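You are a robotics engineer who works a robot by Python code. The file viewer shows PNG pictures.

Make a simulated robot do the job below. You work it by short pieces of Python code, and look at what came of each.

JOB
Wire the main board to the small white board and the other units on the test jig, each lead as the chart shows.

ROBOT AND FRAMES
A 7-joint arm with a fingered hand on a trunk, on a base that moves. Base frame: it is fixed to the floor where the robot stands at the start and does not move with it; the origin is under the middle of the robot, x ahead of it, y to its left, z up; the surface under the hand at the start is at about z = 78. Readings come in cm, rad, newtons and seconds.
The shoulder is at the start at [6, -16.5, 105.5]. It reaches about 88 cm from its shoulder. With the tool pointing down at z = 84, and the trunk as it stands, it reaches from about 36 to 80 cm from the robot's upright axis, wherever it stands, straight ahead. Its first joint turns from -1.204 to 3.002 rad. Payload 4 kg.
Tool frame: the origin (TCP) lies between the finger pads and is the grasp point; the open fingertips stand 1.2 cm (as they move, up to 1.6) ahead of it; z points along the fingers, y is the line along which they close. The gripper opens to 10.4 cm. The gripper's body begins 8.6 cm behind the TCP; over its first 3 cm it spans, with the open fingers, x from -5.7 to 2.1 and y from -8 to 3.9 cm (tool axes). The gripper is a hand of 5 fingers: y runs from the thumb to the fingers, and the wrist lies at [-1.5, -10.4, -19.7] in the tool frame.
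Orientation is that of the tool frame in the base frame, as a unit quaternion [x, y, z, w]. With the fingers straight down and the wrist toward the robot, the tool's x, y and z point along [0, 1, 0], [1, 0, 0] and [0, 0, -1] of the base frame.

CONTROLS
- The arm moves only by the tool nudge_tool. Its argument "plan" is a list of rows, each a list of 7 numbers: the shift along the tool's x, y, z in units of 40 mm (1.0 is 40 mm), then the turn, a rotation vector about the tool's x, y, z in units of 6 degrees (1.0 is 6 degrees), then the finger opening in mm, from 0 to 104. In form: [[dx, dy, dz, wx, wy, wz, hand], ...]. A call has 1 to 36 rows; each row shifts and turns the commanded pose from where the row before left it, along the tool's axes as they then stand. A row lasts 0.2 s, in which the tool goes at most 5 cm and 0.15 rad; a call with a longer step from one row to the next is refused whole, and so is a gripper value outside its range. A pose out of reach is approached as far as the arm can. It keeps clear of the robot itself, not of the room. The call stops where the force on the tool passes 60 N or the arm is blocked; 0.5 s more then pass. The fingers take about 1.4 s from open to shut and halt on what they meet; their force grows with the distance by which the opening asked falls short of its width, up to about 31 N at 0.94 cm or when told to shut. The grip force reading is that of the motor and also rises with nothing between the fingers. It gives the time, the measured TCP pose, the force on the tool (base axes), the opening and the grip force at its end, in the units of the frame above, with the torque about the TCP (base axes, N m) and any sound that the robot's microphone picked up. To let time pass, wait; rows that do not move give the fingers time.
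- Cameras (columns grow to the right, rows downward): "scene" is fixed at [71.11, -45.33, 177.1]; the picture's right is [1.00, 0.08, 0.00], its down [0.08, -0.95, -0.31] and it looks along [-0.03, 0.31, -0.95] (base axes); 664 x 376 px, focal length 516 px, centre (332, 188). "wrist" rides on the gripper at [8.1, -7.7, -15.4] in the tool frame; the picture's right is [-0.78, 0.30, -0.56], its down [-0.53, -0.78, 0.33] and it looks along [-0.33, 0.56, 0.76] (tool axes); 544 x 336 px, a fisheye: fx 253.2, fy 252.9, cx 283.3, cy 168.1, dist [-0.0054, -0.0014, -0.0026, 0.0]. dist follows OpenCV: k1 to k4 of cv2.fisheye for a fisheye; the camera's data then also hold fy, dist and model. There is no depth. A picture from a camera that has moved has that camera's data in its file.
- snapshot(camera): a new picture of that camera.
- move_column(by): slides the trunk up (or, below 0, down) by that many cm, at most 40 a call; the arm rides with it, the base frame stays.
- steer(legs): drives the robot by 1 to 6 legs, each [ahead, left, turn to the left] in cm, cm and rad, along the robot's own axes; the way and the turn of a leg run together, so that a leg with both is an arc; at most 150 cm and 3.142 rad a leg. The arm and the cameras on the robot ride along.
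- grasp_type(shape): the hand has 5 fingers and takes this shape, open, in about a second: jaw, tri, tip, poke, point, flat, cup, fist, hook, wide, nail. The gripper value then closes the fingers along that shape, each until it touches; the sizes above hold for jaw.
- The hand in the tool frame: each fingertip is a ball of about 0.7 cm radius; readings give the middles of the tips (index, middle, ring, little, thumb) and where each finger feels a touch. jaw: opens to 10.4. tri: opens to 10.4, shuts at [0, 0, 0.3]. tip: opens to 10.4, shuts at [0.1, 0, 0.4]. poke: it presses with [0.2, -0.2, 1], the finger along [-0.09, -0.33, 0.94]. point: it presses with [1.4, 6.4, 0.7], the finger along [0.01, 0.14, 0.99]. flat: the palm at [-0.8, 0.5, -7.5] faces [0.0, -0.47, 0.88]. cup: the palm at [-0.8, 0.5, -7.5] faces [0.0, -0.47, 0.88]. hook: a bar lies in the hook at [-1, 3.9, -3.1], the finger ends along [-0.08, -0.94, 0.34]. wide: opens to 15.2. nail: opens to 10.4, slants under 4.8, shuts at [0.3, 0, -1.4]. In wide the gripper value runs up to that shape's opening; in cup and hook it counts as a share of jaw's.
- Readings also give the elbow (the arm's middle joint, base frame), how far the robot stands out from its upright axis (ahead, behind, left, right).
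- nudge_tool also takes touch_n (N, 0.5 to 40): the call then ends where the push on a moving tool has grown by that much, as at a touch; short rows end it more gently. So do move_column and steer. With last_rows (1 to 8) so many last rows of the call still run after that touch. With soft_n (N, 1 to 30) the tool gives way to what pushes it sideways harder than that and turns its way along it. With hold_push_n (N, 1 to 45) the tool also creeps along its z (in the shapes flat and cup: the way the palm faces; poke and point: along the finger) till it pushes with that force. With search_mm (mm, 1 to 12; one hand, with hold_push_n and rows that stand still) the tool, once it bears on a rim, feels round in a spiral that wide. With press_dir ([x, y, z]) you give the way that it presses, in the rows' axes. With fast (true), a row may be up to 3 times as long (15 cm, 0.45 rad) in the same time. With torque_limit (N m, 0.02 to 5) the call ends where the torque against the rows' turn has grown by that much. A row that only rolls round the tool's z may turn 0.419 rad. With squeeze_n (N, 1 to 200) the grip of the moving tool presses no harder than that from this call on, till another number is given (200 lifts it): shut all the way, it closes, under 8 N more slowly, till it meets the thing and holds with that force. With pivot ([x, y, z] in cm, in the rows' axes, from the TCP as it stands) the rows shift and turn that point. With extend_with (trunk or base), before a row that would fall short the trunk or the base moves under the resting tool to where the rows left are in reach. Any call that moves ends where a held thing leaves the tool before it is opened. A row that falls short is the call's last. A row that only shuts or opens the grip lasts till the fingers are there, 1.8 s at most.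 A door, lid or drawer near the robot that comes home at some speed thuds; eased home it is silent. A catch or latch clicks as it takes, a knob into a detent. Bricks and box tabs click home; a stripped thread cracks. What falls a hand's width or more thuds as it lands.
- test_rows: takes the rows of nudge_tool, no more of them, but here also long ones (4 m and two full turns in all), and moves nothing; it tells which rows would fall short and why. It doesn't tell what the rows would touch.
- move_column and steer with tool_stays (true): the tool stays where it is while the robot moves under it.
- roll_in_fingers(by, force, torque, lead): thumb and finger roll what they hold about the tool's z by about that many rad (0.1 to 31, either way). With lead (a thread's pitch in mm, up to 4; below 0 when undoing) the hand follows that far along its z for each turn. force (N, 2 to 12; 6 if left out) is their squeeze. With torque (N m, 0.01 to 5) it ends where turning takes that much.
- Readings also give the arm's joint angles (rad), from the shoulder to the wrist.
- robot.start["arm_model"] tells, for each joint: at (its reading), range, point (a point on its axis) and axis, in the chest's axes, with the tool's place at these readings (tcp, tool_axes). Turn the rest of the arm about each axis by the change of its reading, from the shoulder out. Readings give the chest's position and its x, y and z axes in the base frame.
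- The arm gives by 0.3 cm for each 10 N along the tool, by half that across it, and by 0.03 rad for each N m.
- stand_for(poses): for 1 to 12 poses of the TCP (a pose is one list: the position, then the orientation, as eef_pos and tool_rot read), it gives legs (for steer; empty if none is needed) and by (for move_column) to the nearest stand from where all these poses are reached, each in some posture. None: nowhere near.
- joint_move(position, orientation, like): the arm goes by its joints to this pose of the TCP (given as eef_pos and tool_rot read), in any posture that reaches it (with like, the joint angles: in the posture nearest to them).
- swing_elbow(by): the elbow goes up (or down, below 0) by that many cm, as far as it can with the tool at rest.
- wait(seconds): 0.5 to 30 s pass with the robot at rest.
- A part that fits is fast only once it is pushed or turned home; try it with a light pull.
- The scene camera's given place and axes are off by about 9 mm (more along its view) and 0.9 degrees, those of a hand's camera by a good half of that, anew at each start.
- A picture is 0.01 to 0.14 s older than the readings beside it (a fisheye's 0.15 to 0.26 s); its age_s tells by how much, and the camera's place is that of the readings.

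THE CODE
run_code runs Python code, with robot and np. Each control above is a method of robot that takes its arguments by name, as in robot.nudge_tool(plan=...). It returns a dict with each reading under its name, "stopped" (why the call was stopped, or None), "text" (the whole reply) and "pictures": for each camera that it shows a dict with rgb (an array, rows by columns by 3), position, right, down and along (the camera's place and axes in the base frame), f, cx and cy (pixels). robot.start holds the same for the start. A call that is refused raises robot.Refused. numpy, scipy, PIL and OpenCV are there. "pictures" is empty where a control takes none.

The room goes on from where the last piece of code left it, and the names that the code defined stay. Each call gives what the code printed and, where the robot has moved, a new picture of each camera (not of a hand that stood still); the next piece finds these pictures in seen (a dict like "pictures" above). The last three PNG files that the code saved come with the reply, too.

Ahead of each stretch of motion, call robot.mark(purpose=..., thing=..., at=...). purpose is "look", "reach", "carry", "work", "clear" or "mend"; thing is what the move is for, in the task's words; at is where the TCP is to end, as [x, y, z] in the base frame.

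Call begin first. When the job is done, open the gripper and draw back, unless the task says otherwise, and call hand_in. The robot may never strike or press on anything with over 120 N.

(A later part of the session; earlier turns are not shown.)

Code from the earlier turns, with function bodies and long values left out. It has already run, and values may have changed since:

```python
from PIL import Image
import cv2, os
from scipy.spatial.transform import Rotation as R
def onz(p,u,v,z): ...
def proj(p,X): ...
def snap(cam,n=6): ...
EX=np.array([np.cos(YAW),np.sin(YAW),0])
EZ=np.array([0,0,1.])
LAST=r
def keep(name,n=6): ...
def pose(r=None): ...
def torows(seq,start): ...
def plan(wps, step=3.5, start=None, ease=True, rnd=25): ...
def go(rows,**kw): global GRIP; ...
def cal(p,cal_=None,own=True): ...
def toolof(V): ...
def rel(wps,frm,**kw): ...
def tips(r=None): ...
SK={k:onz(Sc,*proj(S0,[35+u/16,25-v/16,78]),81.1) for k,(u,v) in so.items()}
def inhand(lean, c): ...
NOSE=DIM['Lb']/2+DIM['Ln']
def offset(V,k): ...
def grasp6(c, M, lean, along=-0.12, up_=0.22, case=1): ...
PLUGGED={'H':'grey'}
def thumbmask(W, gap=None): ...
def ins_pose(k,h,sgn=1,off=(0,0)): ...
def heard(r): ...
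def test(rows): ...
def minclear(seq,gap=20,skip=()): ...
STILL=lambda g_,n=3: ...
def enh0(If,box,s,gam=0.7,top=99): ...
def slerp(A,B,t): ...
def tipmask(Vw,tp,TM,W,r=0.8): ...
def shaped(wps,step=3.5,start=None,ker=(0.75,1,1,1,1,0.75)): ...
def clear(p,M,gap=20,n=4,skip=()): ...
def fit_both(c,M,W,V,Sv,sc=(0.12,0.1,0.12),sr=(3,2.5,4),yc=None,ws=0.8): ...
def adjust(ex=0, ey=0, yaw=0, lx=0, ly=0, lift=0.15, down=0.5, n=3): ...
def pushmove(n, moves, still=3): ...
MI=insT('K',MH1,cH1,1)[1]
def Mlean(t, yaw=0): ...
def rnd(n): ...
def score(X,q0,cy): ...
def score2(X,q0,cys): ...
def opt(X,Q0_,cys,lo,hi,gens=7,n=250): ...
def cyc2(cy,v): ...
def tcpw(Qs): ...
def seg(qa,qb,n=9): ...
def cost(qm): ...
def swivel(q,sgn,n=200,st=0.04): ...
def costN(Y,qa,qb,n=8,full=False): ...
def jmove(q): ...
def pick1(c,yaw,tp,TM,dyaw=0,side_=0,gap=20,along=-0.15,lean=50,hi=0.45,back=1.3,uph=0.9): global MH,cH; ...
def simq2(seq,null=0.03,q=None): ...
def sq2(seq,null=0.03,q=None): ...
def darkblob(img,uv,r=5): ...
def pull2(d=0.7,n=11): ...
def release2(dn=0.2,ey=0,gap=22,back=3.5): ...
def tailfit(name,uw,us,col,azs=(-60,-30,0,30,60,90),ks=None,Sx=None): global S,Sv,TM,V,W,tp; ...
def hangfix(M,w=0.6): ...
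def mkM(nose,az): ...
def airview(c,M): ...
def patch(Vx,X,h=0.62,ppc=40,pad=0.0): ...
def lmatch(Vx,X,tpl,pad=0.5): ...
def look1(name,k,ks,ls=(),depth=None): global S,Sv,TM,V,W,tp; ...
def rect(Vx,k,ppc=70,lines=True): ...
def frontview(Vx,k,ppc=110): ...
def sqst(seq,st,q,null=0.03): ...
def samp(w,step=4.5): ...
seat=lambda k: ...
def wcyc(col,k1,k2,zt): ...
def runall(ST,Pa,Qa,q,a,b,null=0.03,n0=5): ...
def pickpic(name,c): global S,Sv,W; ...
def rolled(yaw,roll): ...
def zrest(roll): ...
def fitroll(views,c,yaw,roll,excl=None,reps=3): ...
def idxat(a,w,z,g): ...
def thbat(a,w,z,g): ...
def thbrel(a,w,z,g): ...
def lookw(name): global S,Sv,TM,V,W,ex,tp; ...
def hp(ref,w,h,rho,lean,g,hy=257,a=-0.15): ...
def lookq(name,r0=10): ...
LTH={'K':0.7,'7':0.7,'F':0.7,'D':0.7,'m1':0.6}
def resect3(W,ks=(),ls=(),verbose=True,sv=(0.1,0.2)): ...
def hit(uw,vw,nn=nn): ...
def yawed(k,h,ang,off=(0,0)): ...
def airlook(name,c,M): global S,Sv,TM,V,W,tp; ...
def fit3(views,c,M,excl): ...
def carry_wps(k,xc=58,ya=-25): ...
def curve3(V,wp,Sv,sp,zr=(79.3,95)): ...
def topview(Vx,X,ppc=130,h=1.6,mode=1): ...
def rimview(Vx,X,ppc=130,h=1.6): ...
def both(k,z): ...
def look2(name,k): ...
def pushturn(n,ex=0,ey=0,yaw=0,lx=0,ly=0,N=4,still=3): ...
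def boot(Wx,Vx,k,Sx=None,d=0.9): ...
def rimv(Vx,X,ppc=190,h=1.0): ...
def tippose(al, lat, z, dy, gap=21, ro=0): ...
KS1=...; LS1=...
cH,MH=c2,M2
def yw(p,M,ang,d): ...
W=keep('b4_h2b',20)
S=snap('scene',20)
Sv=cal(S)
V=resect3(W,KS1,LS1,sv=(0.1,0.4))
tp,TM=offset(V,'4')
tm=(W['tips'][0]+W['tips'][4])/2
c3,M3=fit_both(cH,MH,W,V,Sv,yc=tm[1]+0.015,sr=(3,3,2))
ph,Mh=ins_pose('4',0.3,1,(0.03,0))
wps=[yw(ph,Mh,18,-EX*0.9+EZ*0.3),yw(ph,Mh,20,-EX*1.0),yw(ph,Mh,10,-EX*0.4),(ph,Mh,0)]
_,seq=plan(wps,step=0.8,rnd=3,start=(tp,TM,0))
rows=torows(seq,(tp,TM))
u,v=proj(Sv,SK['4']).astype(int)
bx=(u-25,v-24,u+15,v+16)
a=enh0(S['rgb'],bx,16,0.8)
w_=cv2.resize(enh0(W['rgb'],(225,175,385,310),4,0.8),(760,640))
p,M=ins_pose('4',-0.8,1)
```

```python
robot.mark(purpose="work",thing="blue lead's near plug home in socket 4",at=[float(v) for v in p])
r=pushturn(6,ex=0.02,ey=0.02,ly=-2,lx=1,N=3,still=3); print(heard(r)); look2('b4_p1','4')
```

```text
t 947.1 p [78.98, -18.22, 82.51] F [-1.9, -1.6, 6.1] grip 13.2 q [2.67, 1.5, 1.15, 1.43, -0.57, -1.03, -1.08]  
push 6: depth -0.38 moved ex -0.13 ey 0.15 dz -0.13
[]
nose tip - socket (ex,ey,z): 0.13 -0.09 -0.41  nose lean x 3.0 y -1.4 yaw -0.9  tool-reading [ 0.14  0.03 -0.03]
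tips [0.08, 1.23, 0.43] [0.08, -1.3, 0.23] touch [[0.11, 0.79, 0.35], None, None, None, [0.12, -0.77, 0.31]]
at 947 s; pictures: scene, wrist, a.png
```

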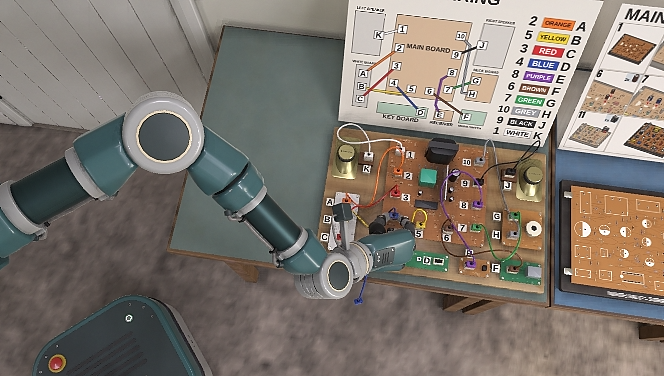

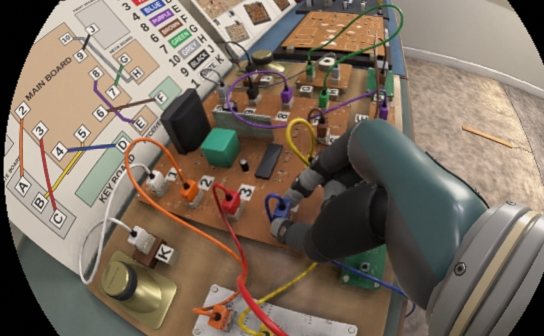

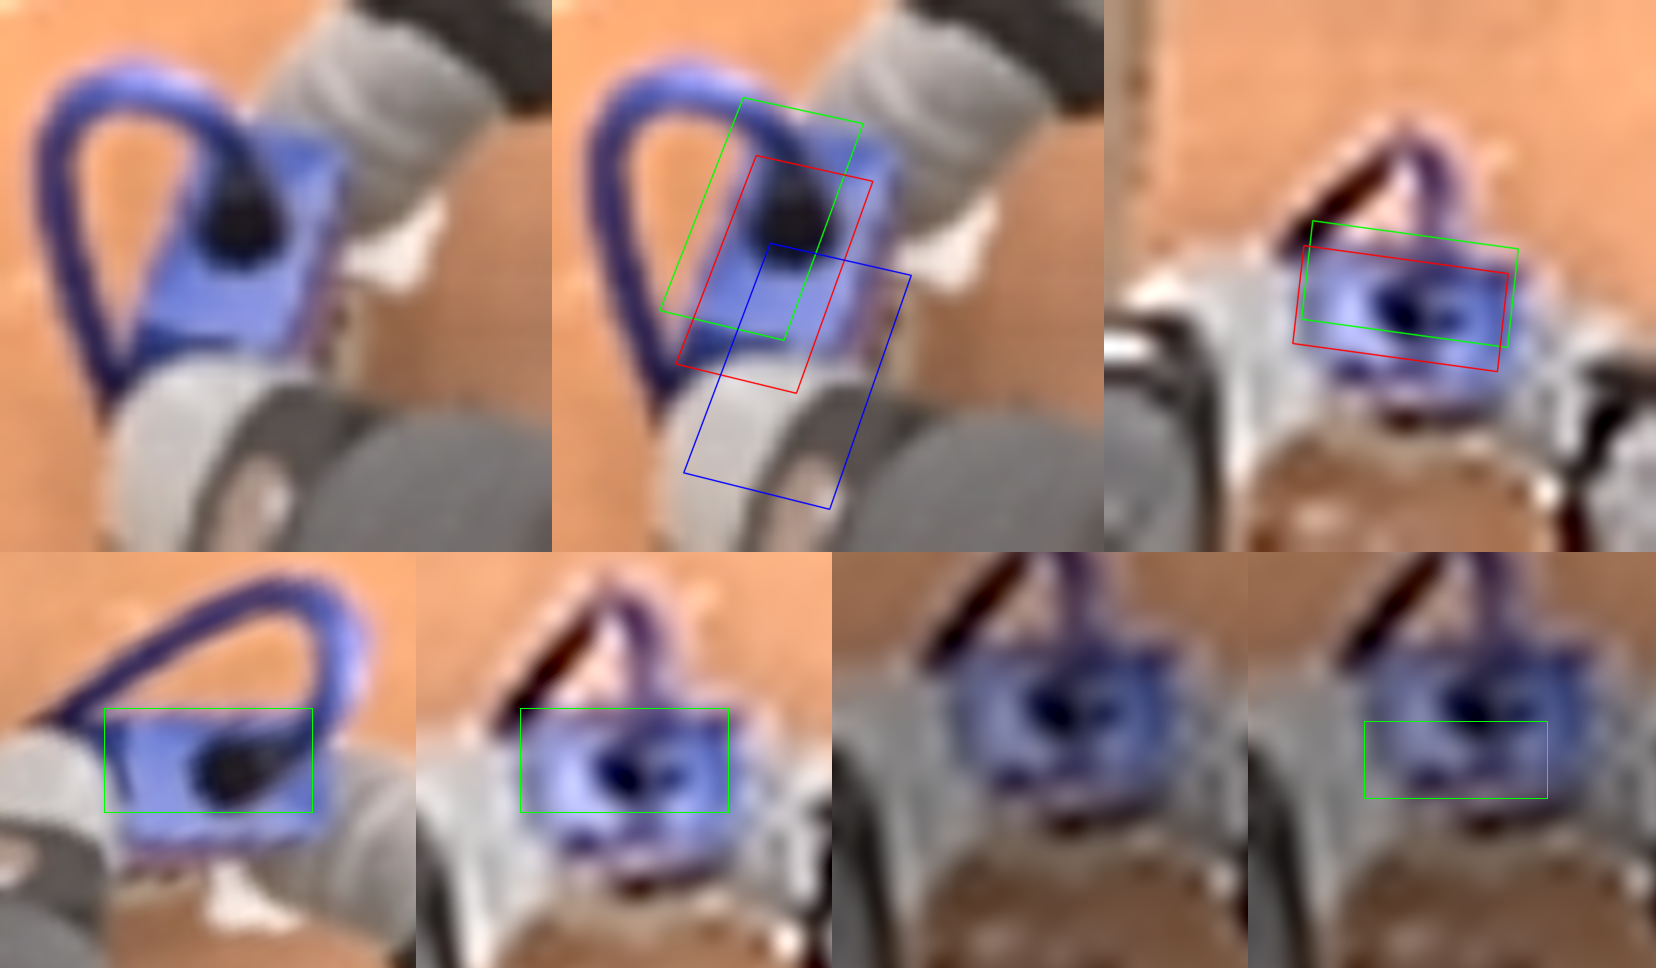

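```python
r=pushturn(12,ex=-0.08,ey=-0.02,ly=-1.5,N=2,still=6); print(heard(r)); look2('b4_p2','4')
```

```text
t 948.9 p [78.98, -18.27, 81.89] F [0.0, -0.6, 10.7] grip 12.8 q [2.67, 1.5, 1.16, 1.43, -0.58, -1.0, -1.1] ['heard: snap'] 
push 12: depth -1.00 moved ex 0.00 ey -0.05 dz -0.62
['heard: snap']
nose tip - socket (ex,ey,z): 0.07 -0.10 -0.98  nose lean x 3.1 y -3.1 yaw -0.9  tool-reading [0.07 0.13 0.04]
tips [0.08, 1.23, 0.43] [0.18, -1.3, 0.36] touch [[0.03, 0.88, 0.42], None, None, None, [0.04, -0.82, 0.32]]
at 949 s; pictures: scene, wrist, a.png
```

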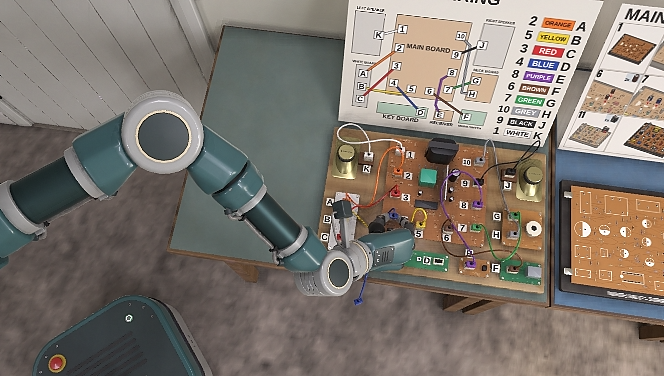

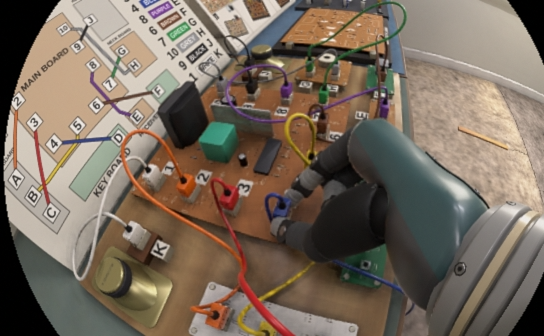

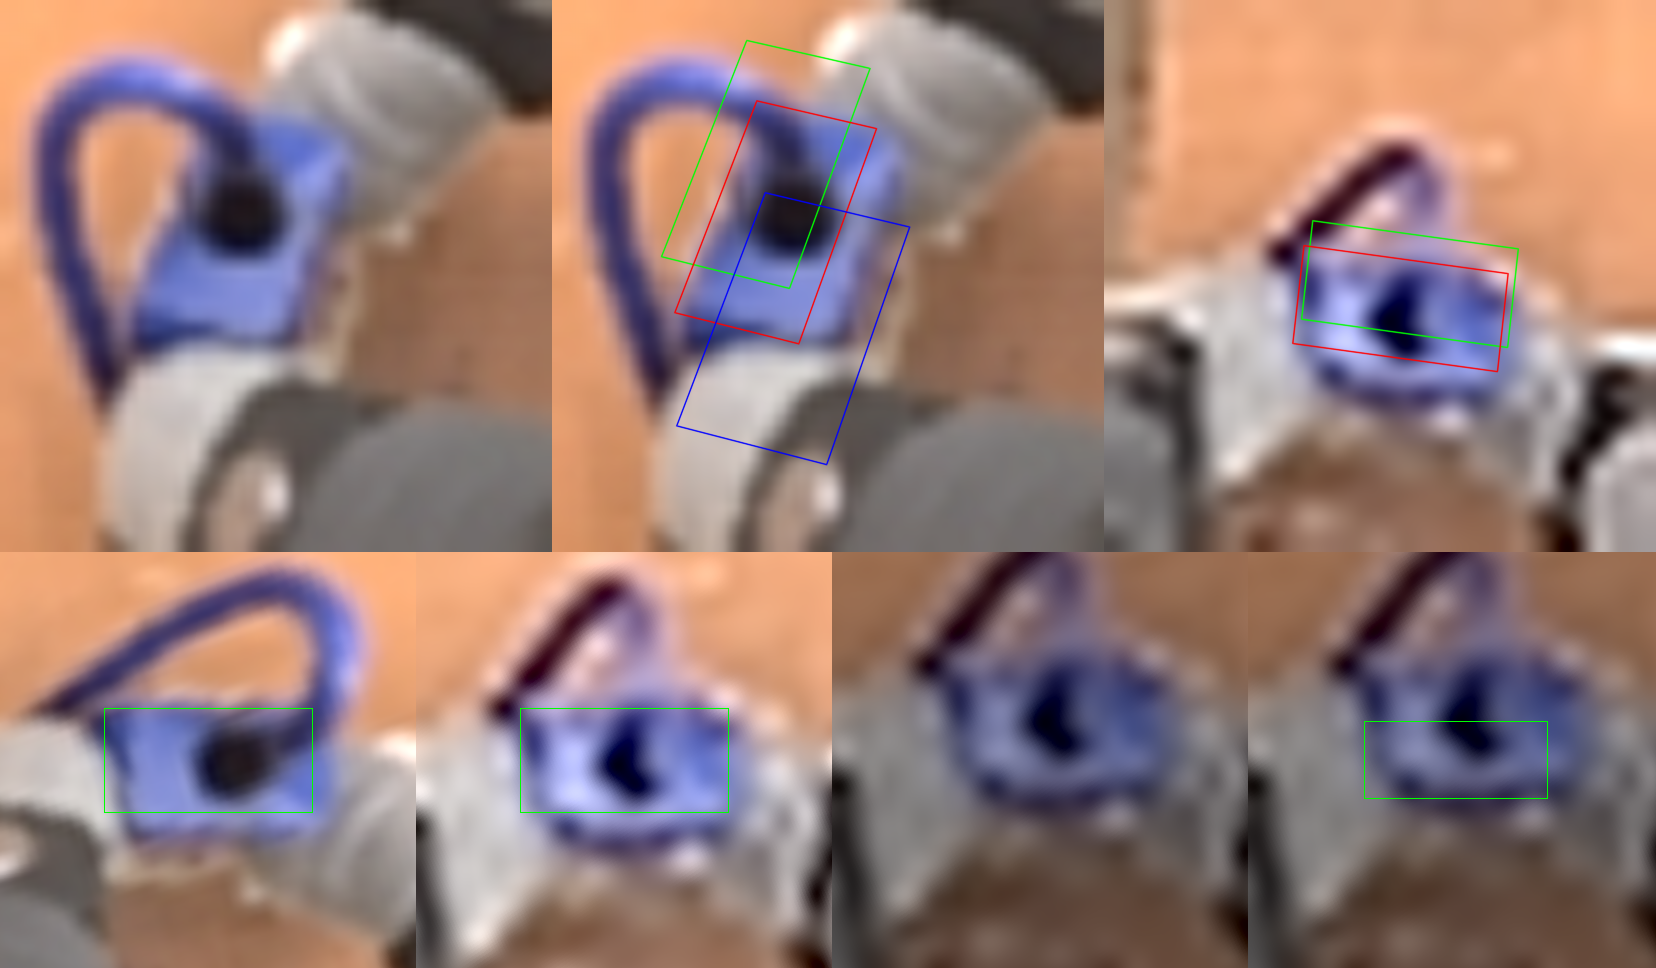

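```python
r=pushmove(12.5,[(-0.02,0,0)],3); print(heard(r))
r=pull2(1.1,16); print(heard(r))
look1('b4_pull','4',KS1,LS1,depth=0.8); print(onz(Sv,359,300,64),onz(Sv,359,300,68))
```

```text
t 949.9 p [79.01, -18.27, 81.87] F [-0.4, -1.9, 12.6] grip 13.3 q [2.67, 1.5, 1.16, 1.42, -0.58, -1.0, -1.1]  
push 12.5: depth -1.02 moved ex 0.03 ey 0.00 dz -0.02
[]
t 952.4 p [79.03, -18.26, 82.21] F [-0.7, 0.4, -6.1] grip 12.6 q [2.67, 1.49, 1.16, 1.45, -0.58, -1.0, -1.1]  
rose 0.34 ['mean force: [-0.19, 0.62, -4.89]']
[]
nose tip - socket (ex,ey,z): 0.05 -0.08 -0.70  nose lean x 2.8 y -2.9 yaw -0.6  tool-reading [ 0.02  0.14 -0.01]
tips [0.38, 1.22, 0.5] [0.03, -1.32, 0.43] touch [[0.4, 0.65, 0.54], None, None, None, [-0.07, -0.84, 0.43]]
[ 74.5  -31.64  64.  ] [ 74.36 -32.11  68.  ]
at 952 s; pictures: scene, wrist, a.png
```

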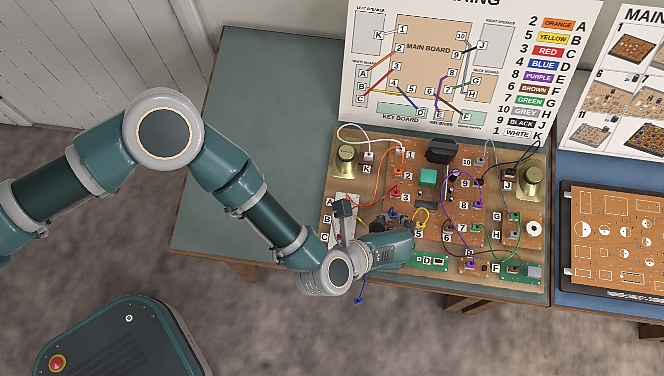

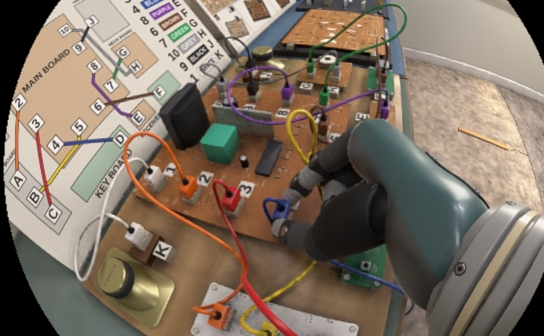

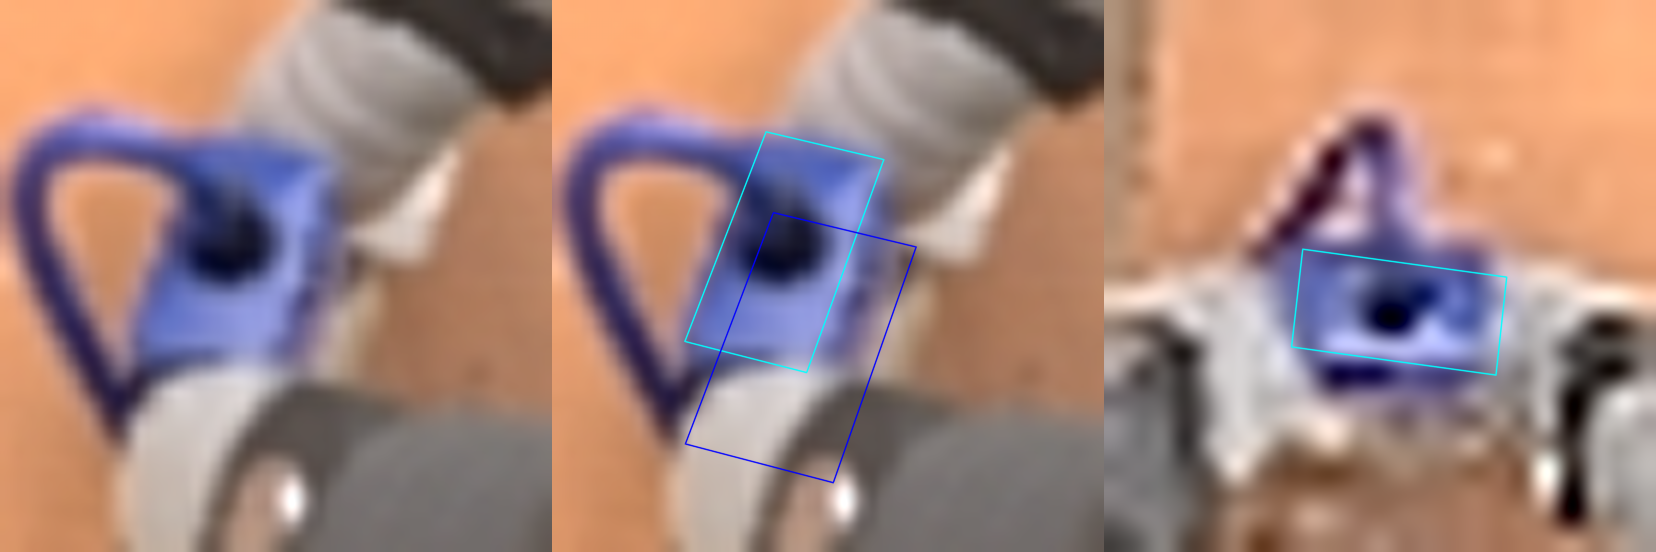

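```python
PLUGGED['4']='blue'
rows0,st,wb=release2(0.4,0.0,21,3.0)
wps=wb+[((78,-23,90),MI,21),((76,-34,88),MI,21),((75.3,-37.5,80),MI,21),((75.2,-37,70.5),MI,21)]
rows,seq=shaped(wps,3.6,start=st); _=sq2(seq); print(len(rows),minclear(seq[3:],21))
if test(rows0+rows):
    robot.mark(purpose="clear",thing="blue lead's plug in socket 4",at=[float(v) for v in wb[0][0]])
    r=go(rows0); r=go(rows[:4]); robot.mark(purpose="reach",thing="blue lead's hanging plug",at=[74.5,-31.8,65.5]); r=go(rows[4:])
    W=keep('bT0',16); S=snap('scene',12); Sv=cal(S)
    Image.fromarray(np.hstack([cv2.resize(W['rgb'],None,fx=2,fy=2,interpolation=cv2.INTER_CUBIC),cv2.resize(S['rgb'][170:338,320:480],None,fx=4,fy=4,interpolation=cv2.INTER_CUBIC)])).save('b.png')
```

```text
n 16 min 0.33 at 0 [ 2.64  1.49  1.19  1.45 -0.58 -1.01 -1.1 ] end 0.53 [ 2.44  1.97  1.29  1.31 -0.42 -1.32 -1.18] err 0.00 min|q6| 1.01 elbow z 103
16 (3.82, 'b4', 'idxtip', 0)
t 953.9 p [79.07, -18.25, 81.84] F [0.8, 0.3, 0.5] grip 0.1 q [2.67, 1.49, 1.16, 1.44, -0.58, -1.0, -1.11]  
t 955.3 p [78.46, -21.65, 86.08] F [0.0, 0.6, 0.1] grip 0.1 q [2.6, 1.46, 1.09, 1.54, -0.64, -1.13, -1.0]  
t 958.1 p [75.08, -36.88, 70.81] F [0.0, 0.7, -0.3] grip 0.2 q [2.55, 1.99, 1.13, 1.32, -0.38, -1.34, -1.13]
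at 958 s; pictures: scene, wrist, b.png
```

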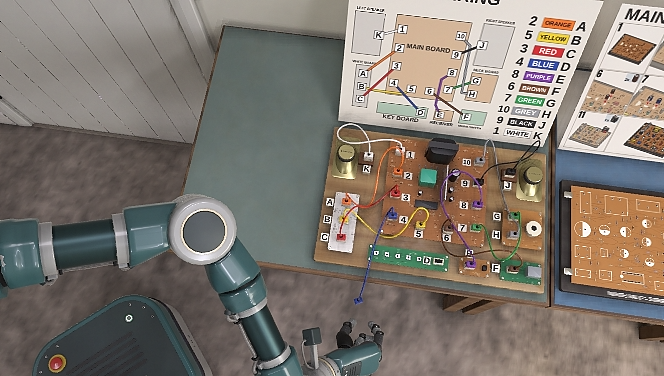

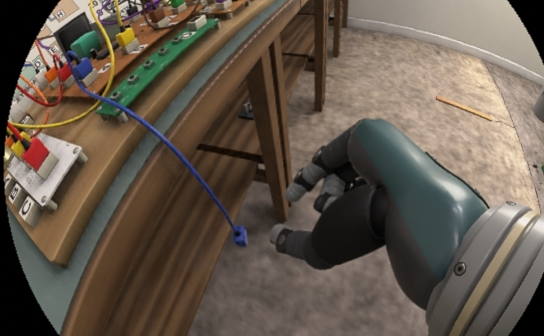

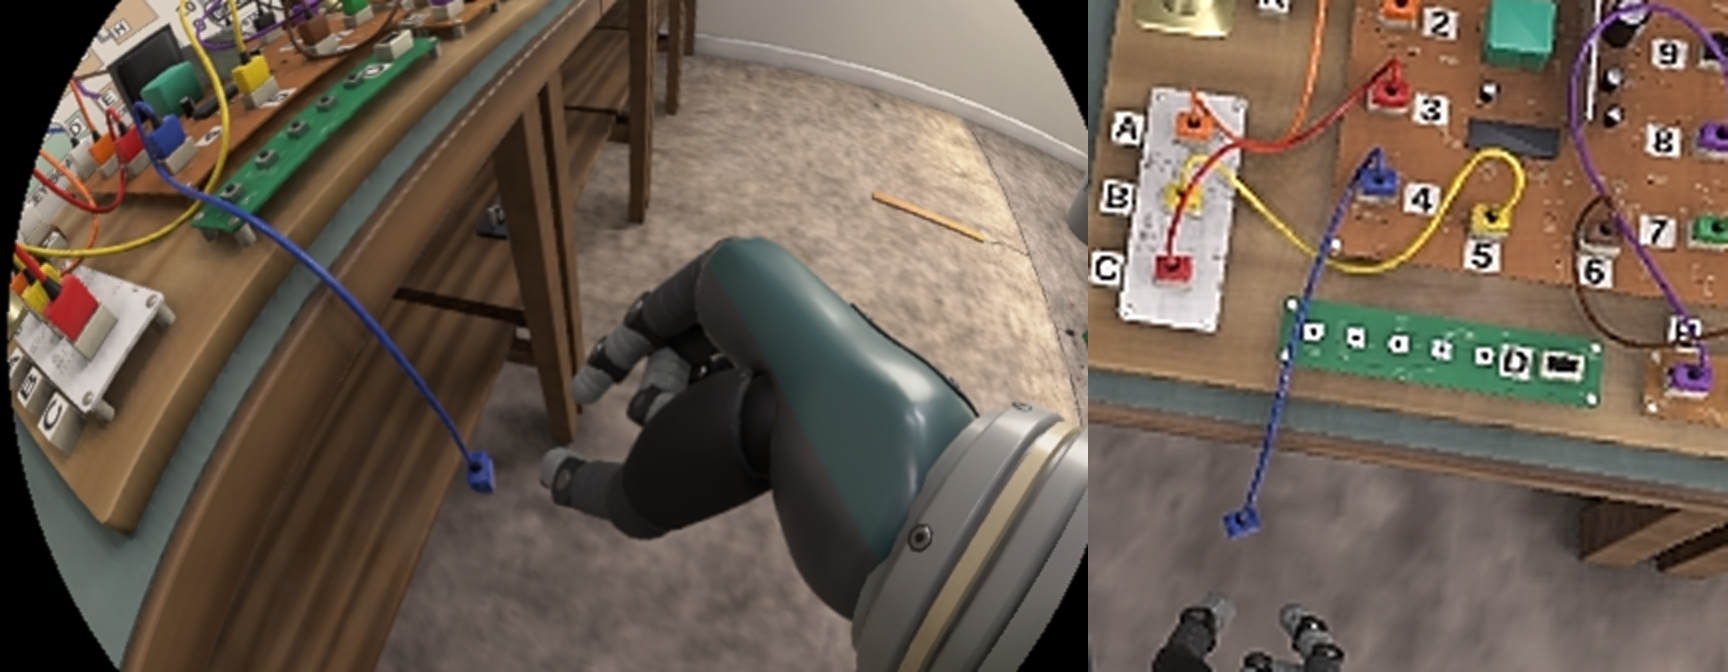

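```python
V=cal(W,own=False); V['rgb']=W['rgb']; V2=resect3(W,['D'],['B','C']); V2['rgb']=W['rgb']
Image.fromarray(np.hstack([frontview(V2,k) for k in ['3','4','5','C','B','6']])).save('b.png')
c,M=tailfit('bT0b',(240.5,236),(358.5,300.5),None,azs=(-30,0,30,60))
c_t,M_t=c.copy(),M.copy()
for w in (0.5,0.9):
    Mh_=hangfix(M_t,w); pg,Mg=grasp6(c_t,Mh_,50,-0.2,0.1,1); pre=pg+Mh_[:,2]*2.0+EZ*0.3
    print(w,np.round(pg,2),clear(pg,Mg,23,2)); rows,seq=shaped([(pre,Mg,23),(pg,Mg,23)],2.5); _=sq2(seq)
```

```text
no landmarks  D(-0.66) LB(0.50) LC(0.84)
[ 74.34 -31.75  64.42] [ 0.6 -0.2 -0.2 -0.3]
-30 8.09 [ 74.1  -31.84  65.17] nose [ 0.1  -0.08 -0.99] w az 22.1 w z 0.06
0 8.11 [ 74.13 -31.82  65.1 ] nose [ 0.1  -0.08 -0.99] w az 22.1 w z 0.07
30 8.09 [ 74.12 -31.83  65.13] nose [ 0.1  -0.07 -0.99] w az 22.0 w z 0.07
60 14.01 [ 74.39 -31.71  64.36] nose [ 0.02 -0.06 -1.  ] w az 54.6 w z -0.04
0.5 [ 74.26 -32.15  65.64] [(4.44, 'table', 'idx'), (8.0, 'jig', 'idx')]
n 12 min 0.42 at 0 [ 2.54  1.98  1.14  1.32 -0.39 -1.33 -1.14] end 0.43 [ 2.48  2.14  1.21  0.91 -0.56 -1.35 -1.32] err 0.00 min|q6| 1.33 elbow z 99
0.9 [ 74.24 -32.14  65.66] [(4.17, 'table', 'idx'), (7.72, 'jig', 'idx')]
n 12 min 0.42 at 0 [ 2.54  1.98  1.14  1.32 -0.39 -1.33 -1.14] end 0.46 [ 2.5   2.11  1.21  0.96 -0.55 -1.33 -1.39] err 0.00 min|q6| 1.33 elbow z 99
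at 958 s; pictures: b.png, a.png
```

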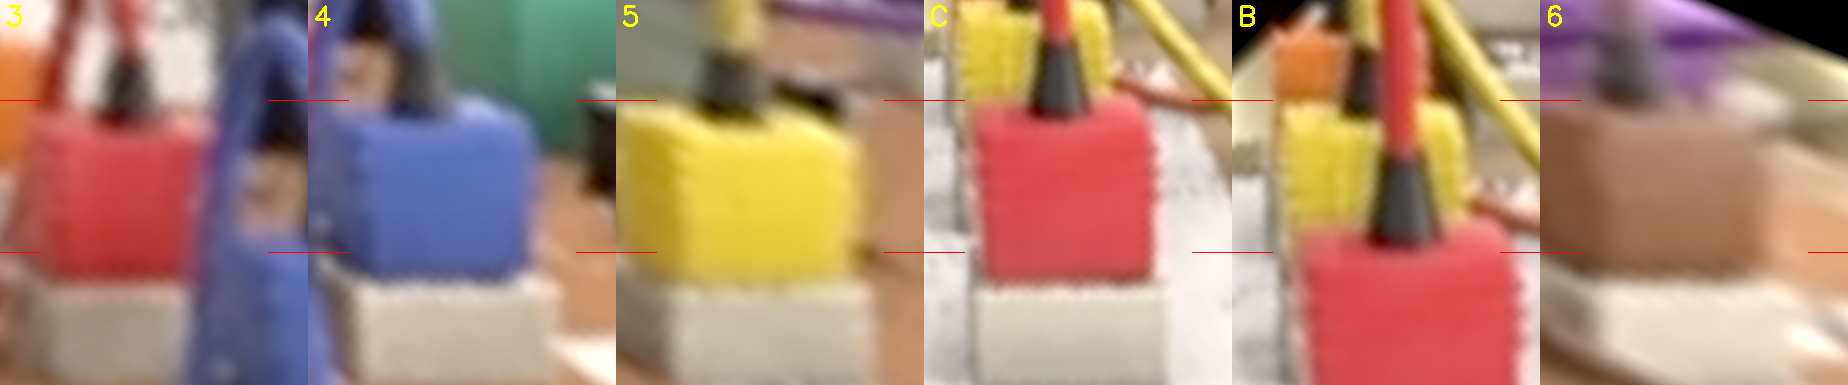

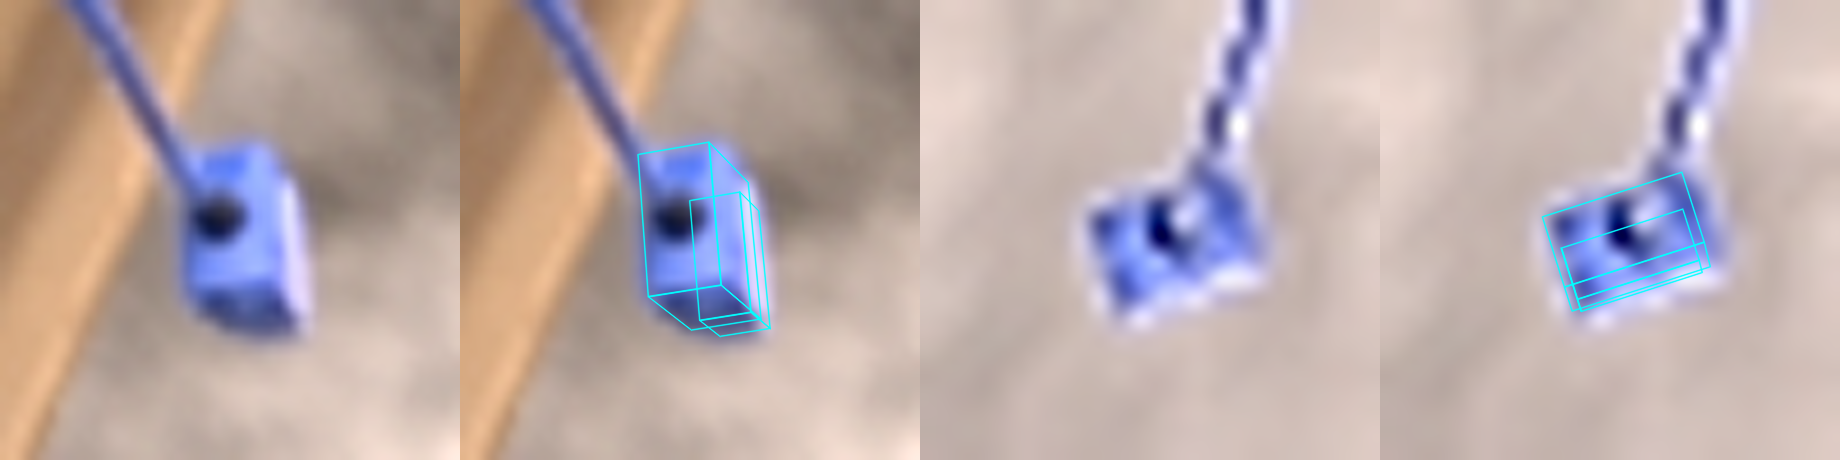

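```python
Mh_=hangfix(M_t,0.6); pg,Mg=grasp6(c_t-EZ*0.15,Mh_,50,-0.2,0.1,1); pre=pg+Mh_[:,2]*1.9+EZ*0.2
rows,seq=shaped([(pre,Mg,23)],2.5,ker=(1,1,1))
if test(rows):
    r=go(rows); c,M=tailfit('bT1',tuple(proj(cal(keep('tmp',1),own=False),c_t)),tuple(proj(Sv,c_t)),None,azs=(15,28)); print(TM.T@(c-tp))
    im=np.array(Image.open('a.png')); airview(c,M); im2=np.array(Image.open('a.png')); Image.fromarray(np.vstack([im,im2[:,:1840]])).save('a.png')
```

```text
t 960.0 p [75.18, -34.07, 65.72] F [0.1, 0.5, 0.5] grip 0.1 q [2.5, 2.21, 1.06, 0.84, -0.45, -1.37, -1.26]  
[ 74.12 -31.83  65.13] [ 0.  0.  0. -0.]
15 8.64 [ 74.19 -31.77  65.26] nose [ 0.05 -0.04 -1.  ] w az 25.2 w z 0.03
28 8.65 [ 74.2  -31.78  65.26] nose [ 0.05 -0.06 -1.  ] w az 23.6 w z 0.03
[ 1.74 -0.08  1.85]
tips [array([-0.05,  1.83,  2.43]), array([ 0.  , -2.07,  2.23])]
at 960 s; pictures: scene, wrist, a.png
```

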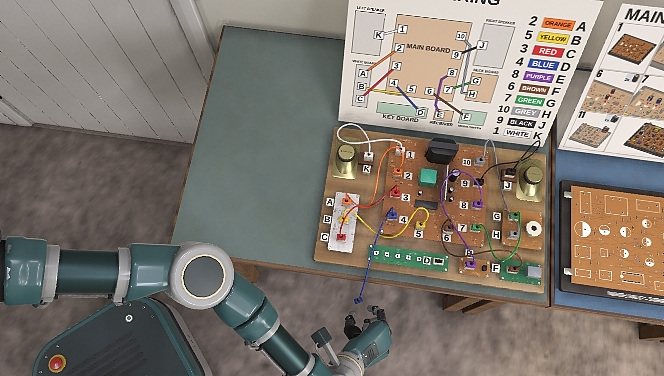

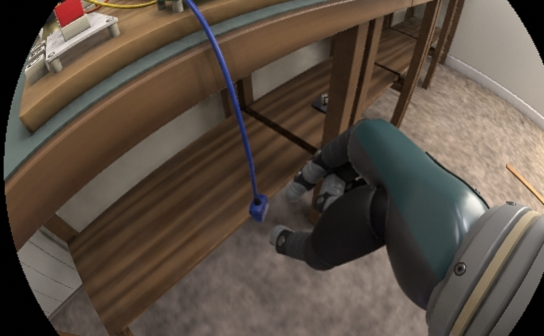

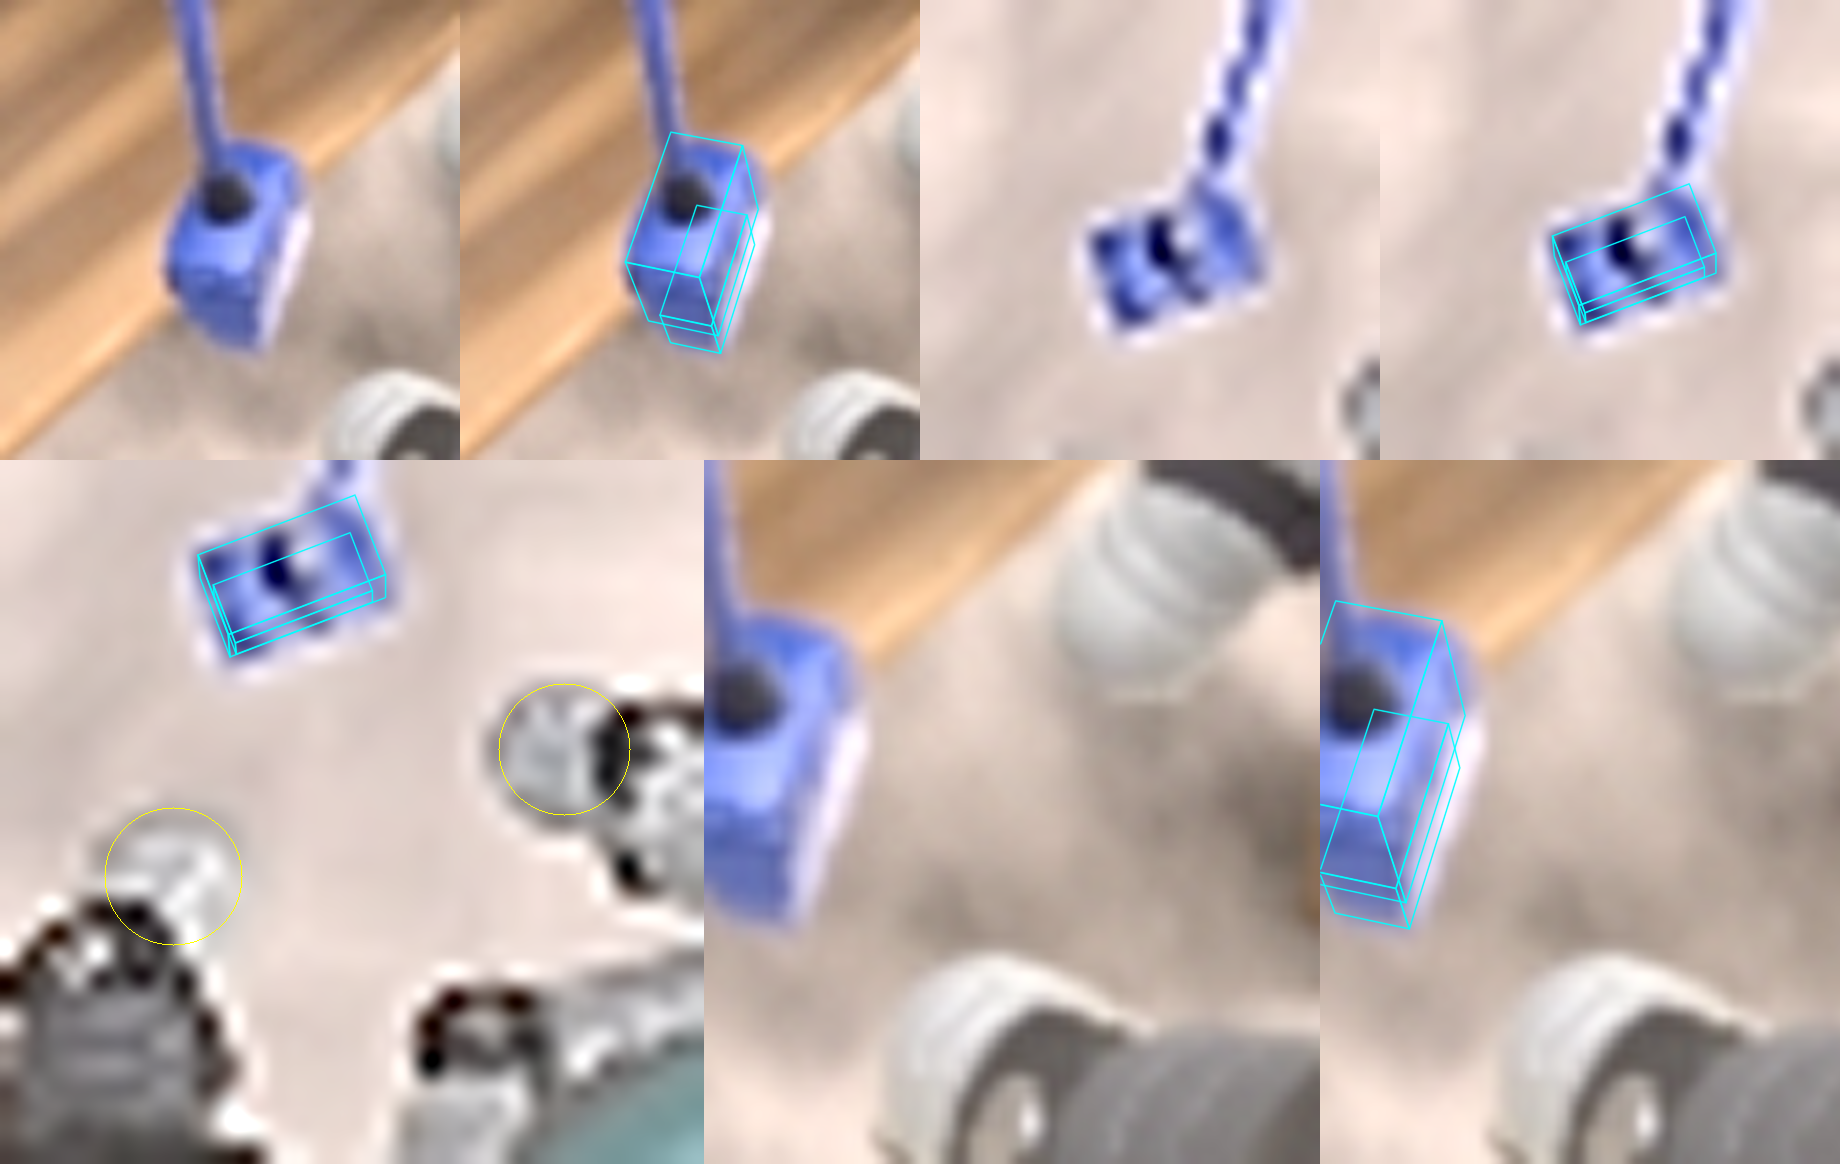

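```python
M_t=slerp(M_t,M,0.5); ct=np.array([74.22,-31.84,65.15]); Mh_=hangfix(M_t,0.8); pg,Mg=grasp6(ct,Mh_,50,-0.2,0.1,1)
r=go(rel([(pg+[0.06,-0.06,0],Mg,22)],(tp,TM),step=0.7))
W=keep('bT2',16); S=snap('scene',16); Sv=cal(S); V=cal(W,own=False); V['rgb']=W['rgb']; tp,TM=toolof(V)
ex=[thumbmask(W)|tipmask(V,tp,TM,W),tipmask(Sv,tp,TM,W)]
c,e=fit3([V,Sv],ct,M_t,ex); print(c,e); airview(c,M_t)
```

```text
t 961.5 p [74.29, -32.07, 65.66] F [0.1, -0.7, 0.3] grip 0.0 q [2.55, 2.17, 1.05, 0.89, -0.47, -1.37, -1.3]  
[ 74.12 -31.65  65.27] 10.126356384943321
tips [array([-0.  ,  1.81,  0.2 ]), array([-0.13, -1.9 ,  0.27])]
at 962 s; pictures: scene, wrist, a.png
```

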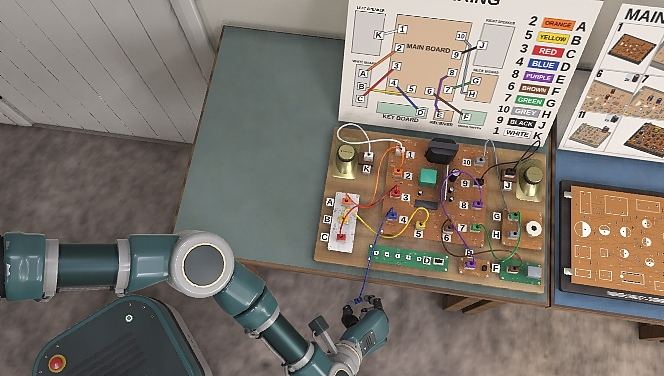

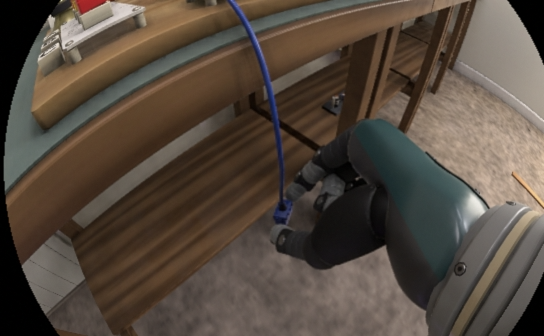

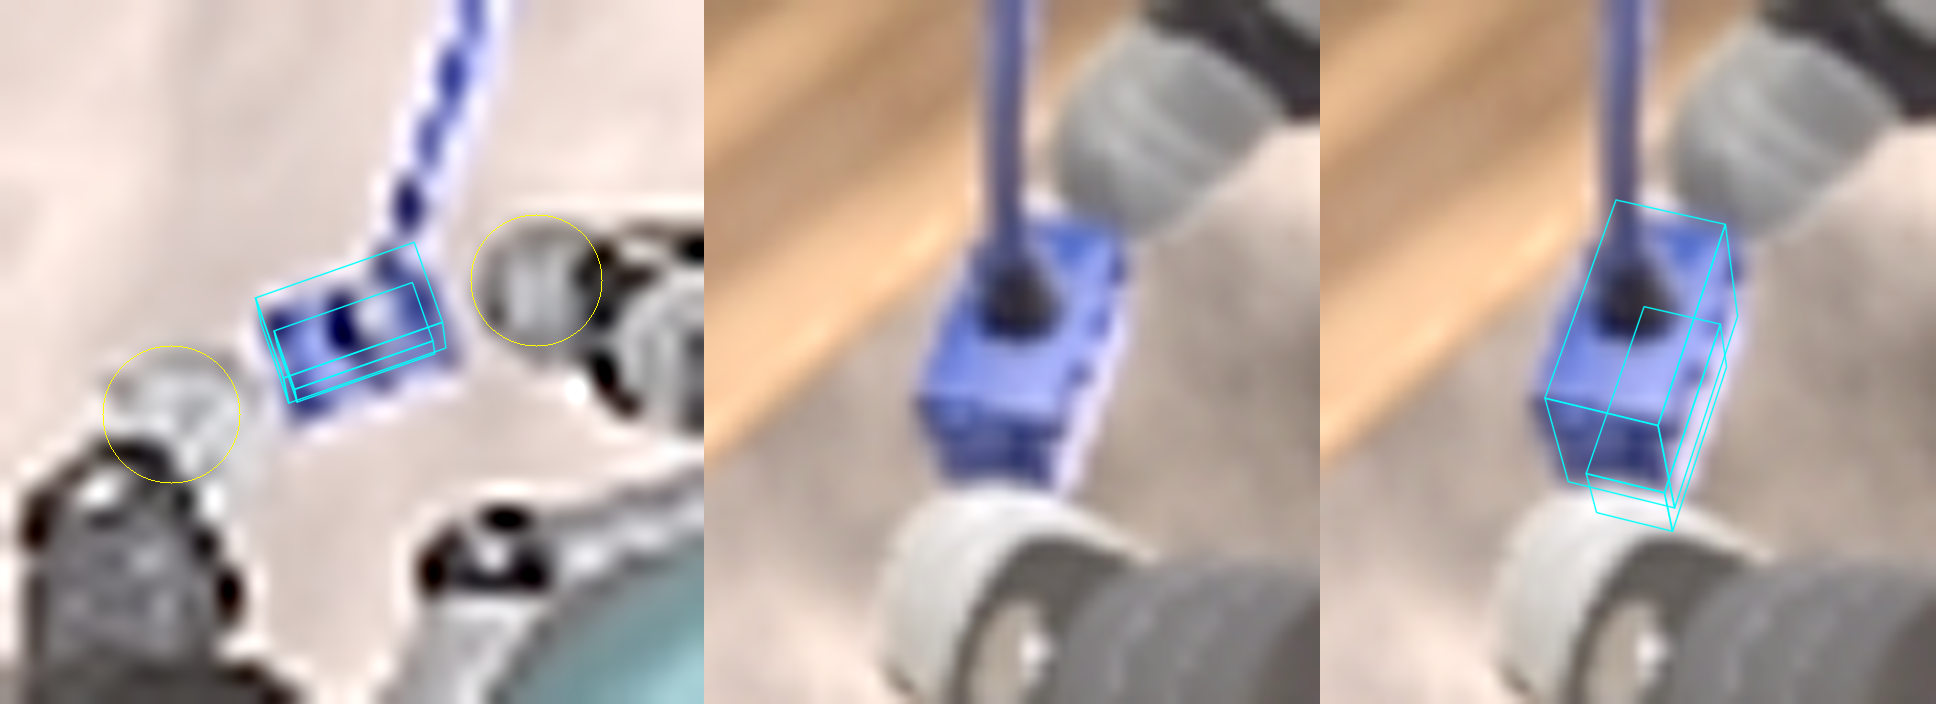

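```python
p0,M0=pose(); d=EZ*0.1-M_t[:,2]*0.03
r=go(torows([(p0+d,M0,22)],(p0,M0))+[[0]*7]+STILL(0,1),squeeze_n=12.5); GRIP=0; tips()
W=keep('bT3',12); S=snap('scene',12); Sv=cal(S); V=cal(W,own=False); V['rgb']=W['rgb']; tp,TM=toolof(V)
tm=(W['tips'][0]+W['tips'][4])/2; cH,MH=fit_both(np.array([0.0,tm[1],0.6]),TM.T@M_t,W,V,Sv,sc=(0.15,0.12,0.15),sr=(4,4,3),yc=tm[1]+0.015); print(cH,MH.T@(tm-cH)); print(MH)
MH=inhand(np.degrees(np.arctan2(MH[2,0],-MH[0,0])),[0,0,0])[1]
p0,M0=pose(); ph,Mh=ins_pose('D',0.8,1)
wps=[(p0+[0.3,-1.8,5],slerp(M0,Mh,0.2),0),((76.5,-35.5,80),slerp(M0,Mh,0.6),0),((82,-33,87.5),Mh,0),(ph+[-0.8,-2.2,3.2],Mh,0),(ph,Mh,0)]
rows,seq=shaped(wps,3.0); _=sq2(seq); print(len(rows),minclear(seq,16,skip=('SD',)),test(rows)); pD,MD=ins_pose('D',-0.9,1); print(clear(pD,MD,16,5,skip=('SD',)))
```

```text
t 963.2 p [74.46, -32.02, 65.67] F [-0.1, -0.7, -0.1] grip 12.5 q [2.54, 2.17, 1.05, 0.89, -0.47, -1.38, -1.3]  
tips [0.09, 1.07, 0.38] [0.02, -1.37, 0.27] touch [[0.08, 0.72, 0.47], None, None, None, [-0.02, -0.94, 0.3]]
both dx [-0.01  0.03 -0.05  2.94  1.87 -0.42 -0.    0.   -0.  ] e [np.float64(6.7), np.float64(13.9)]
[-0.01 -0.12  0.55] [-0.22 -0.02  0.09]
[[-0.63 -0.04 -0.78]
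 [-0.    1.   -0.05]
 [ 0.78 -0.03 -0.63]]
n 18 min 0.42 at 0 [ 2.54  2.15  1.06  0.91 -0.48 -1.37 -1.3 ] end 0.68 [ 2.28  1.8   1.17  1.   -0.63 -1.04 -0.67] err 0.00 min|q6| 1.04 elbow z 98
18 (2.12, 'keyb', 'nail', 17) True
[(0.42, 'keyb', 'nail'), (1.32, 'btn4', 'thbtip'), (1.8, 'Eb', 'idxtip'), (1.83, 'PE', 'idx'), (2.08, 'bE', 'idx')]
at 963 s; pictures: scene, wrist, a.png
```

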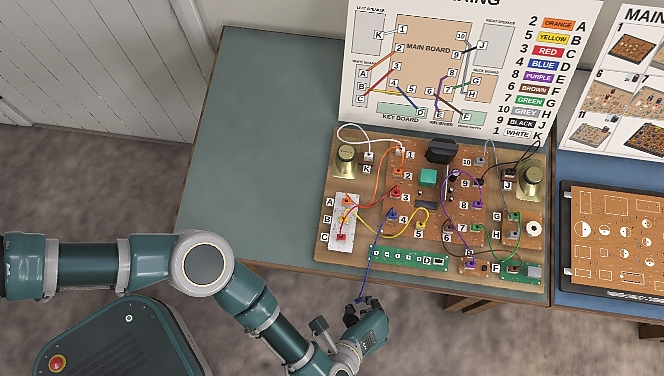

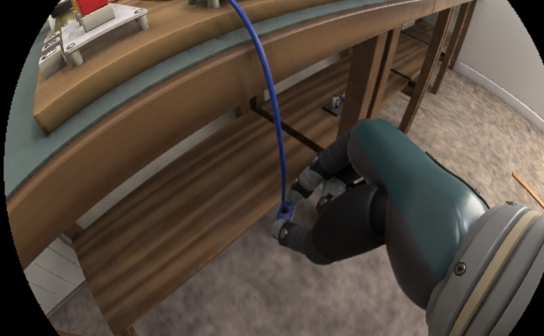

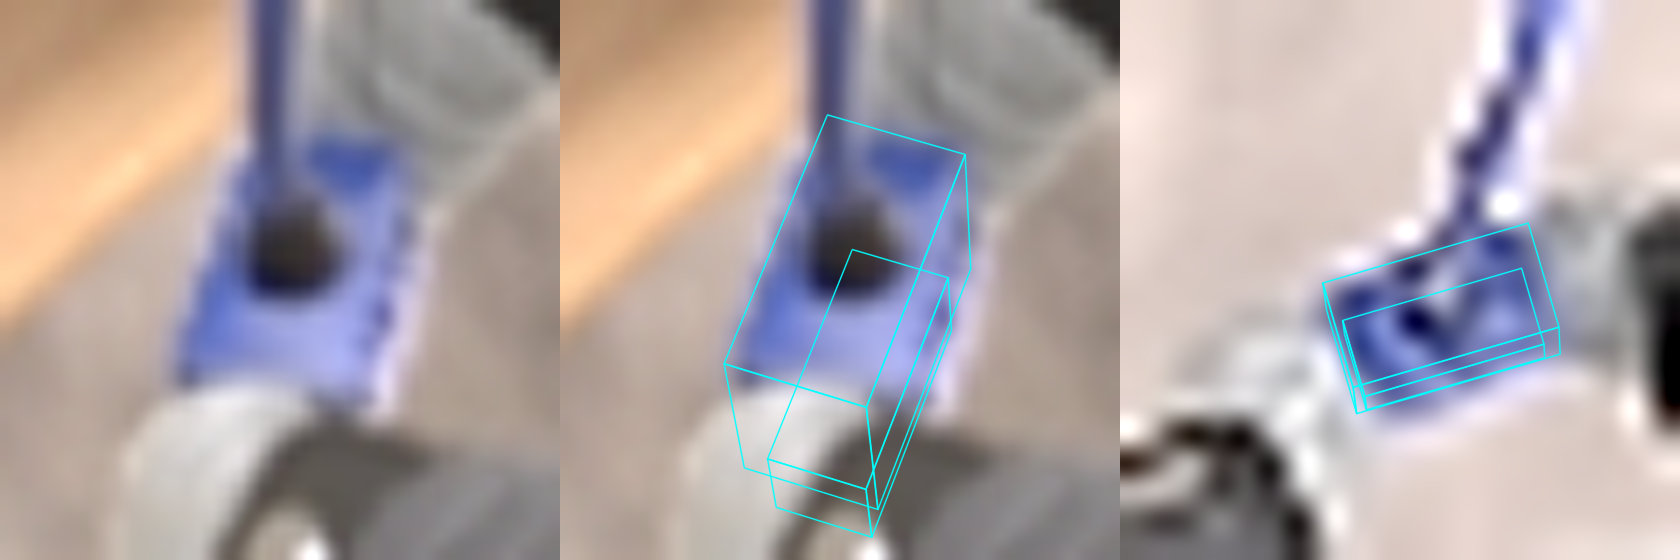

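```python
MH=inhand(49,[0,0,0])[1]; ph,Mh=ins_pose('D',0.8,1)
wps=[(p0+[0.3,-1.8,5],slerp(M0,Mh,0.2),0),((76.5,-35.5,80),slerp(M0,Mh,0.6),0),((82,-33,88),Mh,0),(ph+[-0.8,-2.2,3.2],Mh,0),(ph,Mh,0)]
rows,seq=shaped(wps,3.0)
if test(rows):
    robot.mark(purpose="carry",thing="blue lead's second plug to socket D",at=[float(v) for v in ph])
    r=go(rows); tips()
    KS1=[]; LS1=['1','2','3','4','5','7','8','9','G','H','F','D']
    W=keep('bD_hover',12); S=snap('scene',12); Sv=cal(S); V=resect3(W,KS1,LS1); V['rgb']=W['rgb']
    tm=(W['tips'][0]+W['tips'][4])/2; c2,M2=fit_both(cH,MH,W,V,Sv,yc=tm[1]+0.015,sr=(3,3,2)); print(c2,cH)
    old=(cH,MH); cH,MH=c2,M2; tp,TM=offset(V,'D'); z=(tp+TM@(cH+MH[:,0]*NOSE))[2]-81.1; cH,MH=old
    im1=np.array(Image.open('a.png')); im2=both('D',z); Image.fromarray(np.vstack([im1[:,:1664],im2])).save('a.png')
```

```text
t 967.4 p [87.97, -25.75, 83.76] F [-0.9, -0.5, 0.3] grip 12.5 q [2.38, 1.84, 1.01, 1.0, -0.55, -1.1, -0.63]  
tips [0.09, 1.07, 0.38] [0.02, -1.37, 0.27] touch [[0.09, 0.66, 0.42], None, None, None, [0.03, -0.92, 0.32]]
resect3  L1(0.98) L2(0.98) L3(0.97) L4(0.81) L5(0.79) L7(0.74) L8(0.96) L9(0.95) LG(0.60) LH(0.88) LF(0.92) LD(0.50) res [0.1 0.  0.  0.1 0.1 0.1 0.1 0.1]
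both dx [-0.01 -0.01 -0.06  2.27  0.27 -0.04 -0.    0.01 -0.  ] e [np.float64(8.6), np.float64(17.8)]
[-0.03 -0.14  0.49] [-0.01 -0.12  0.55]
nose tip - socket (ex,ey,z): -0.16 -0.12 0.89  nose lean x -0.3 y 0.3 yaw -1.9  tool-reading [-0.09  0.05  0.03]
at 967 s; pictures: scene, wrist, a.png
```

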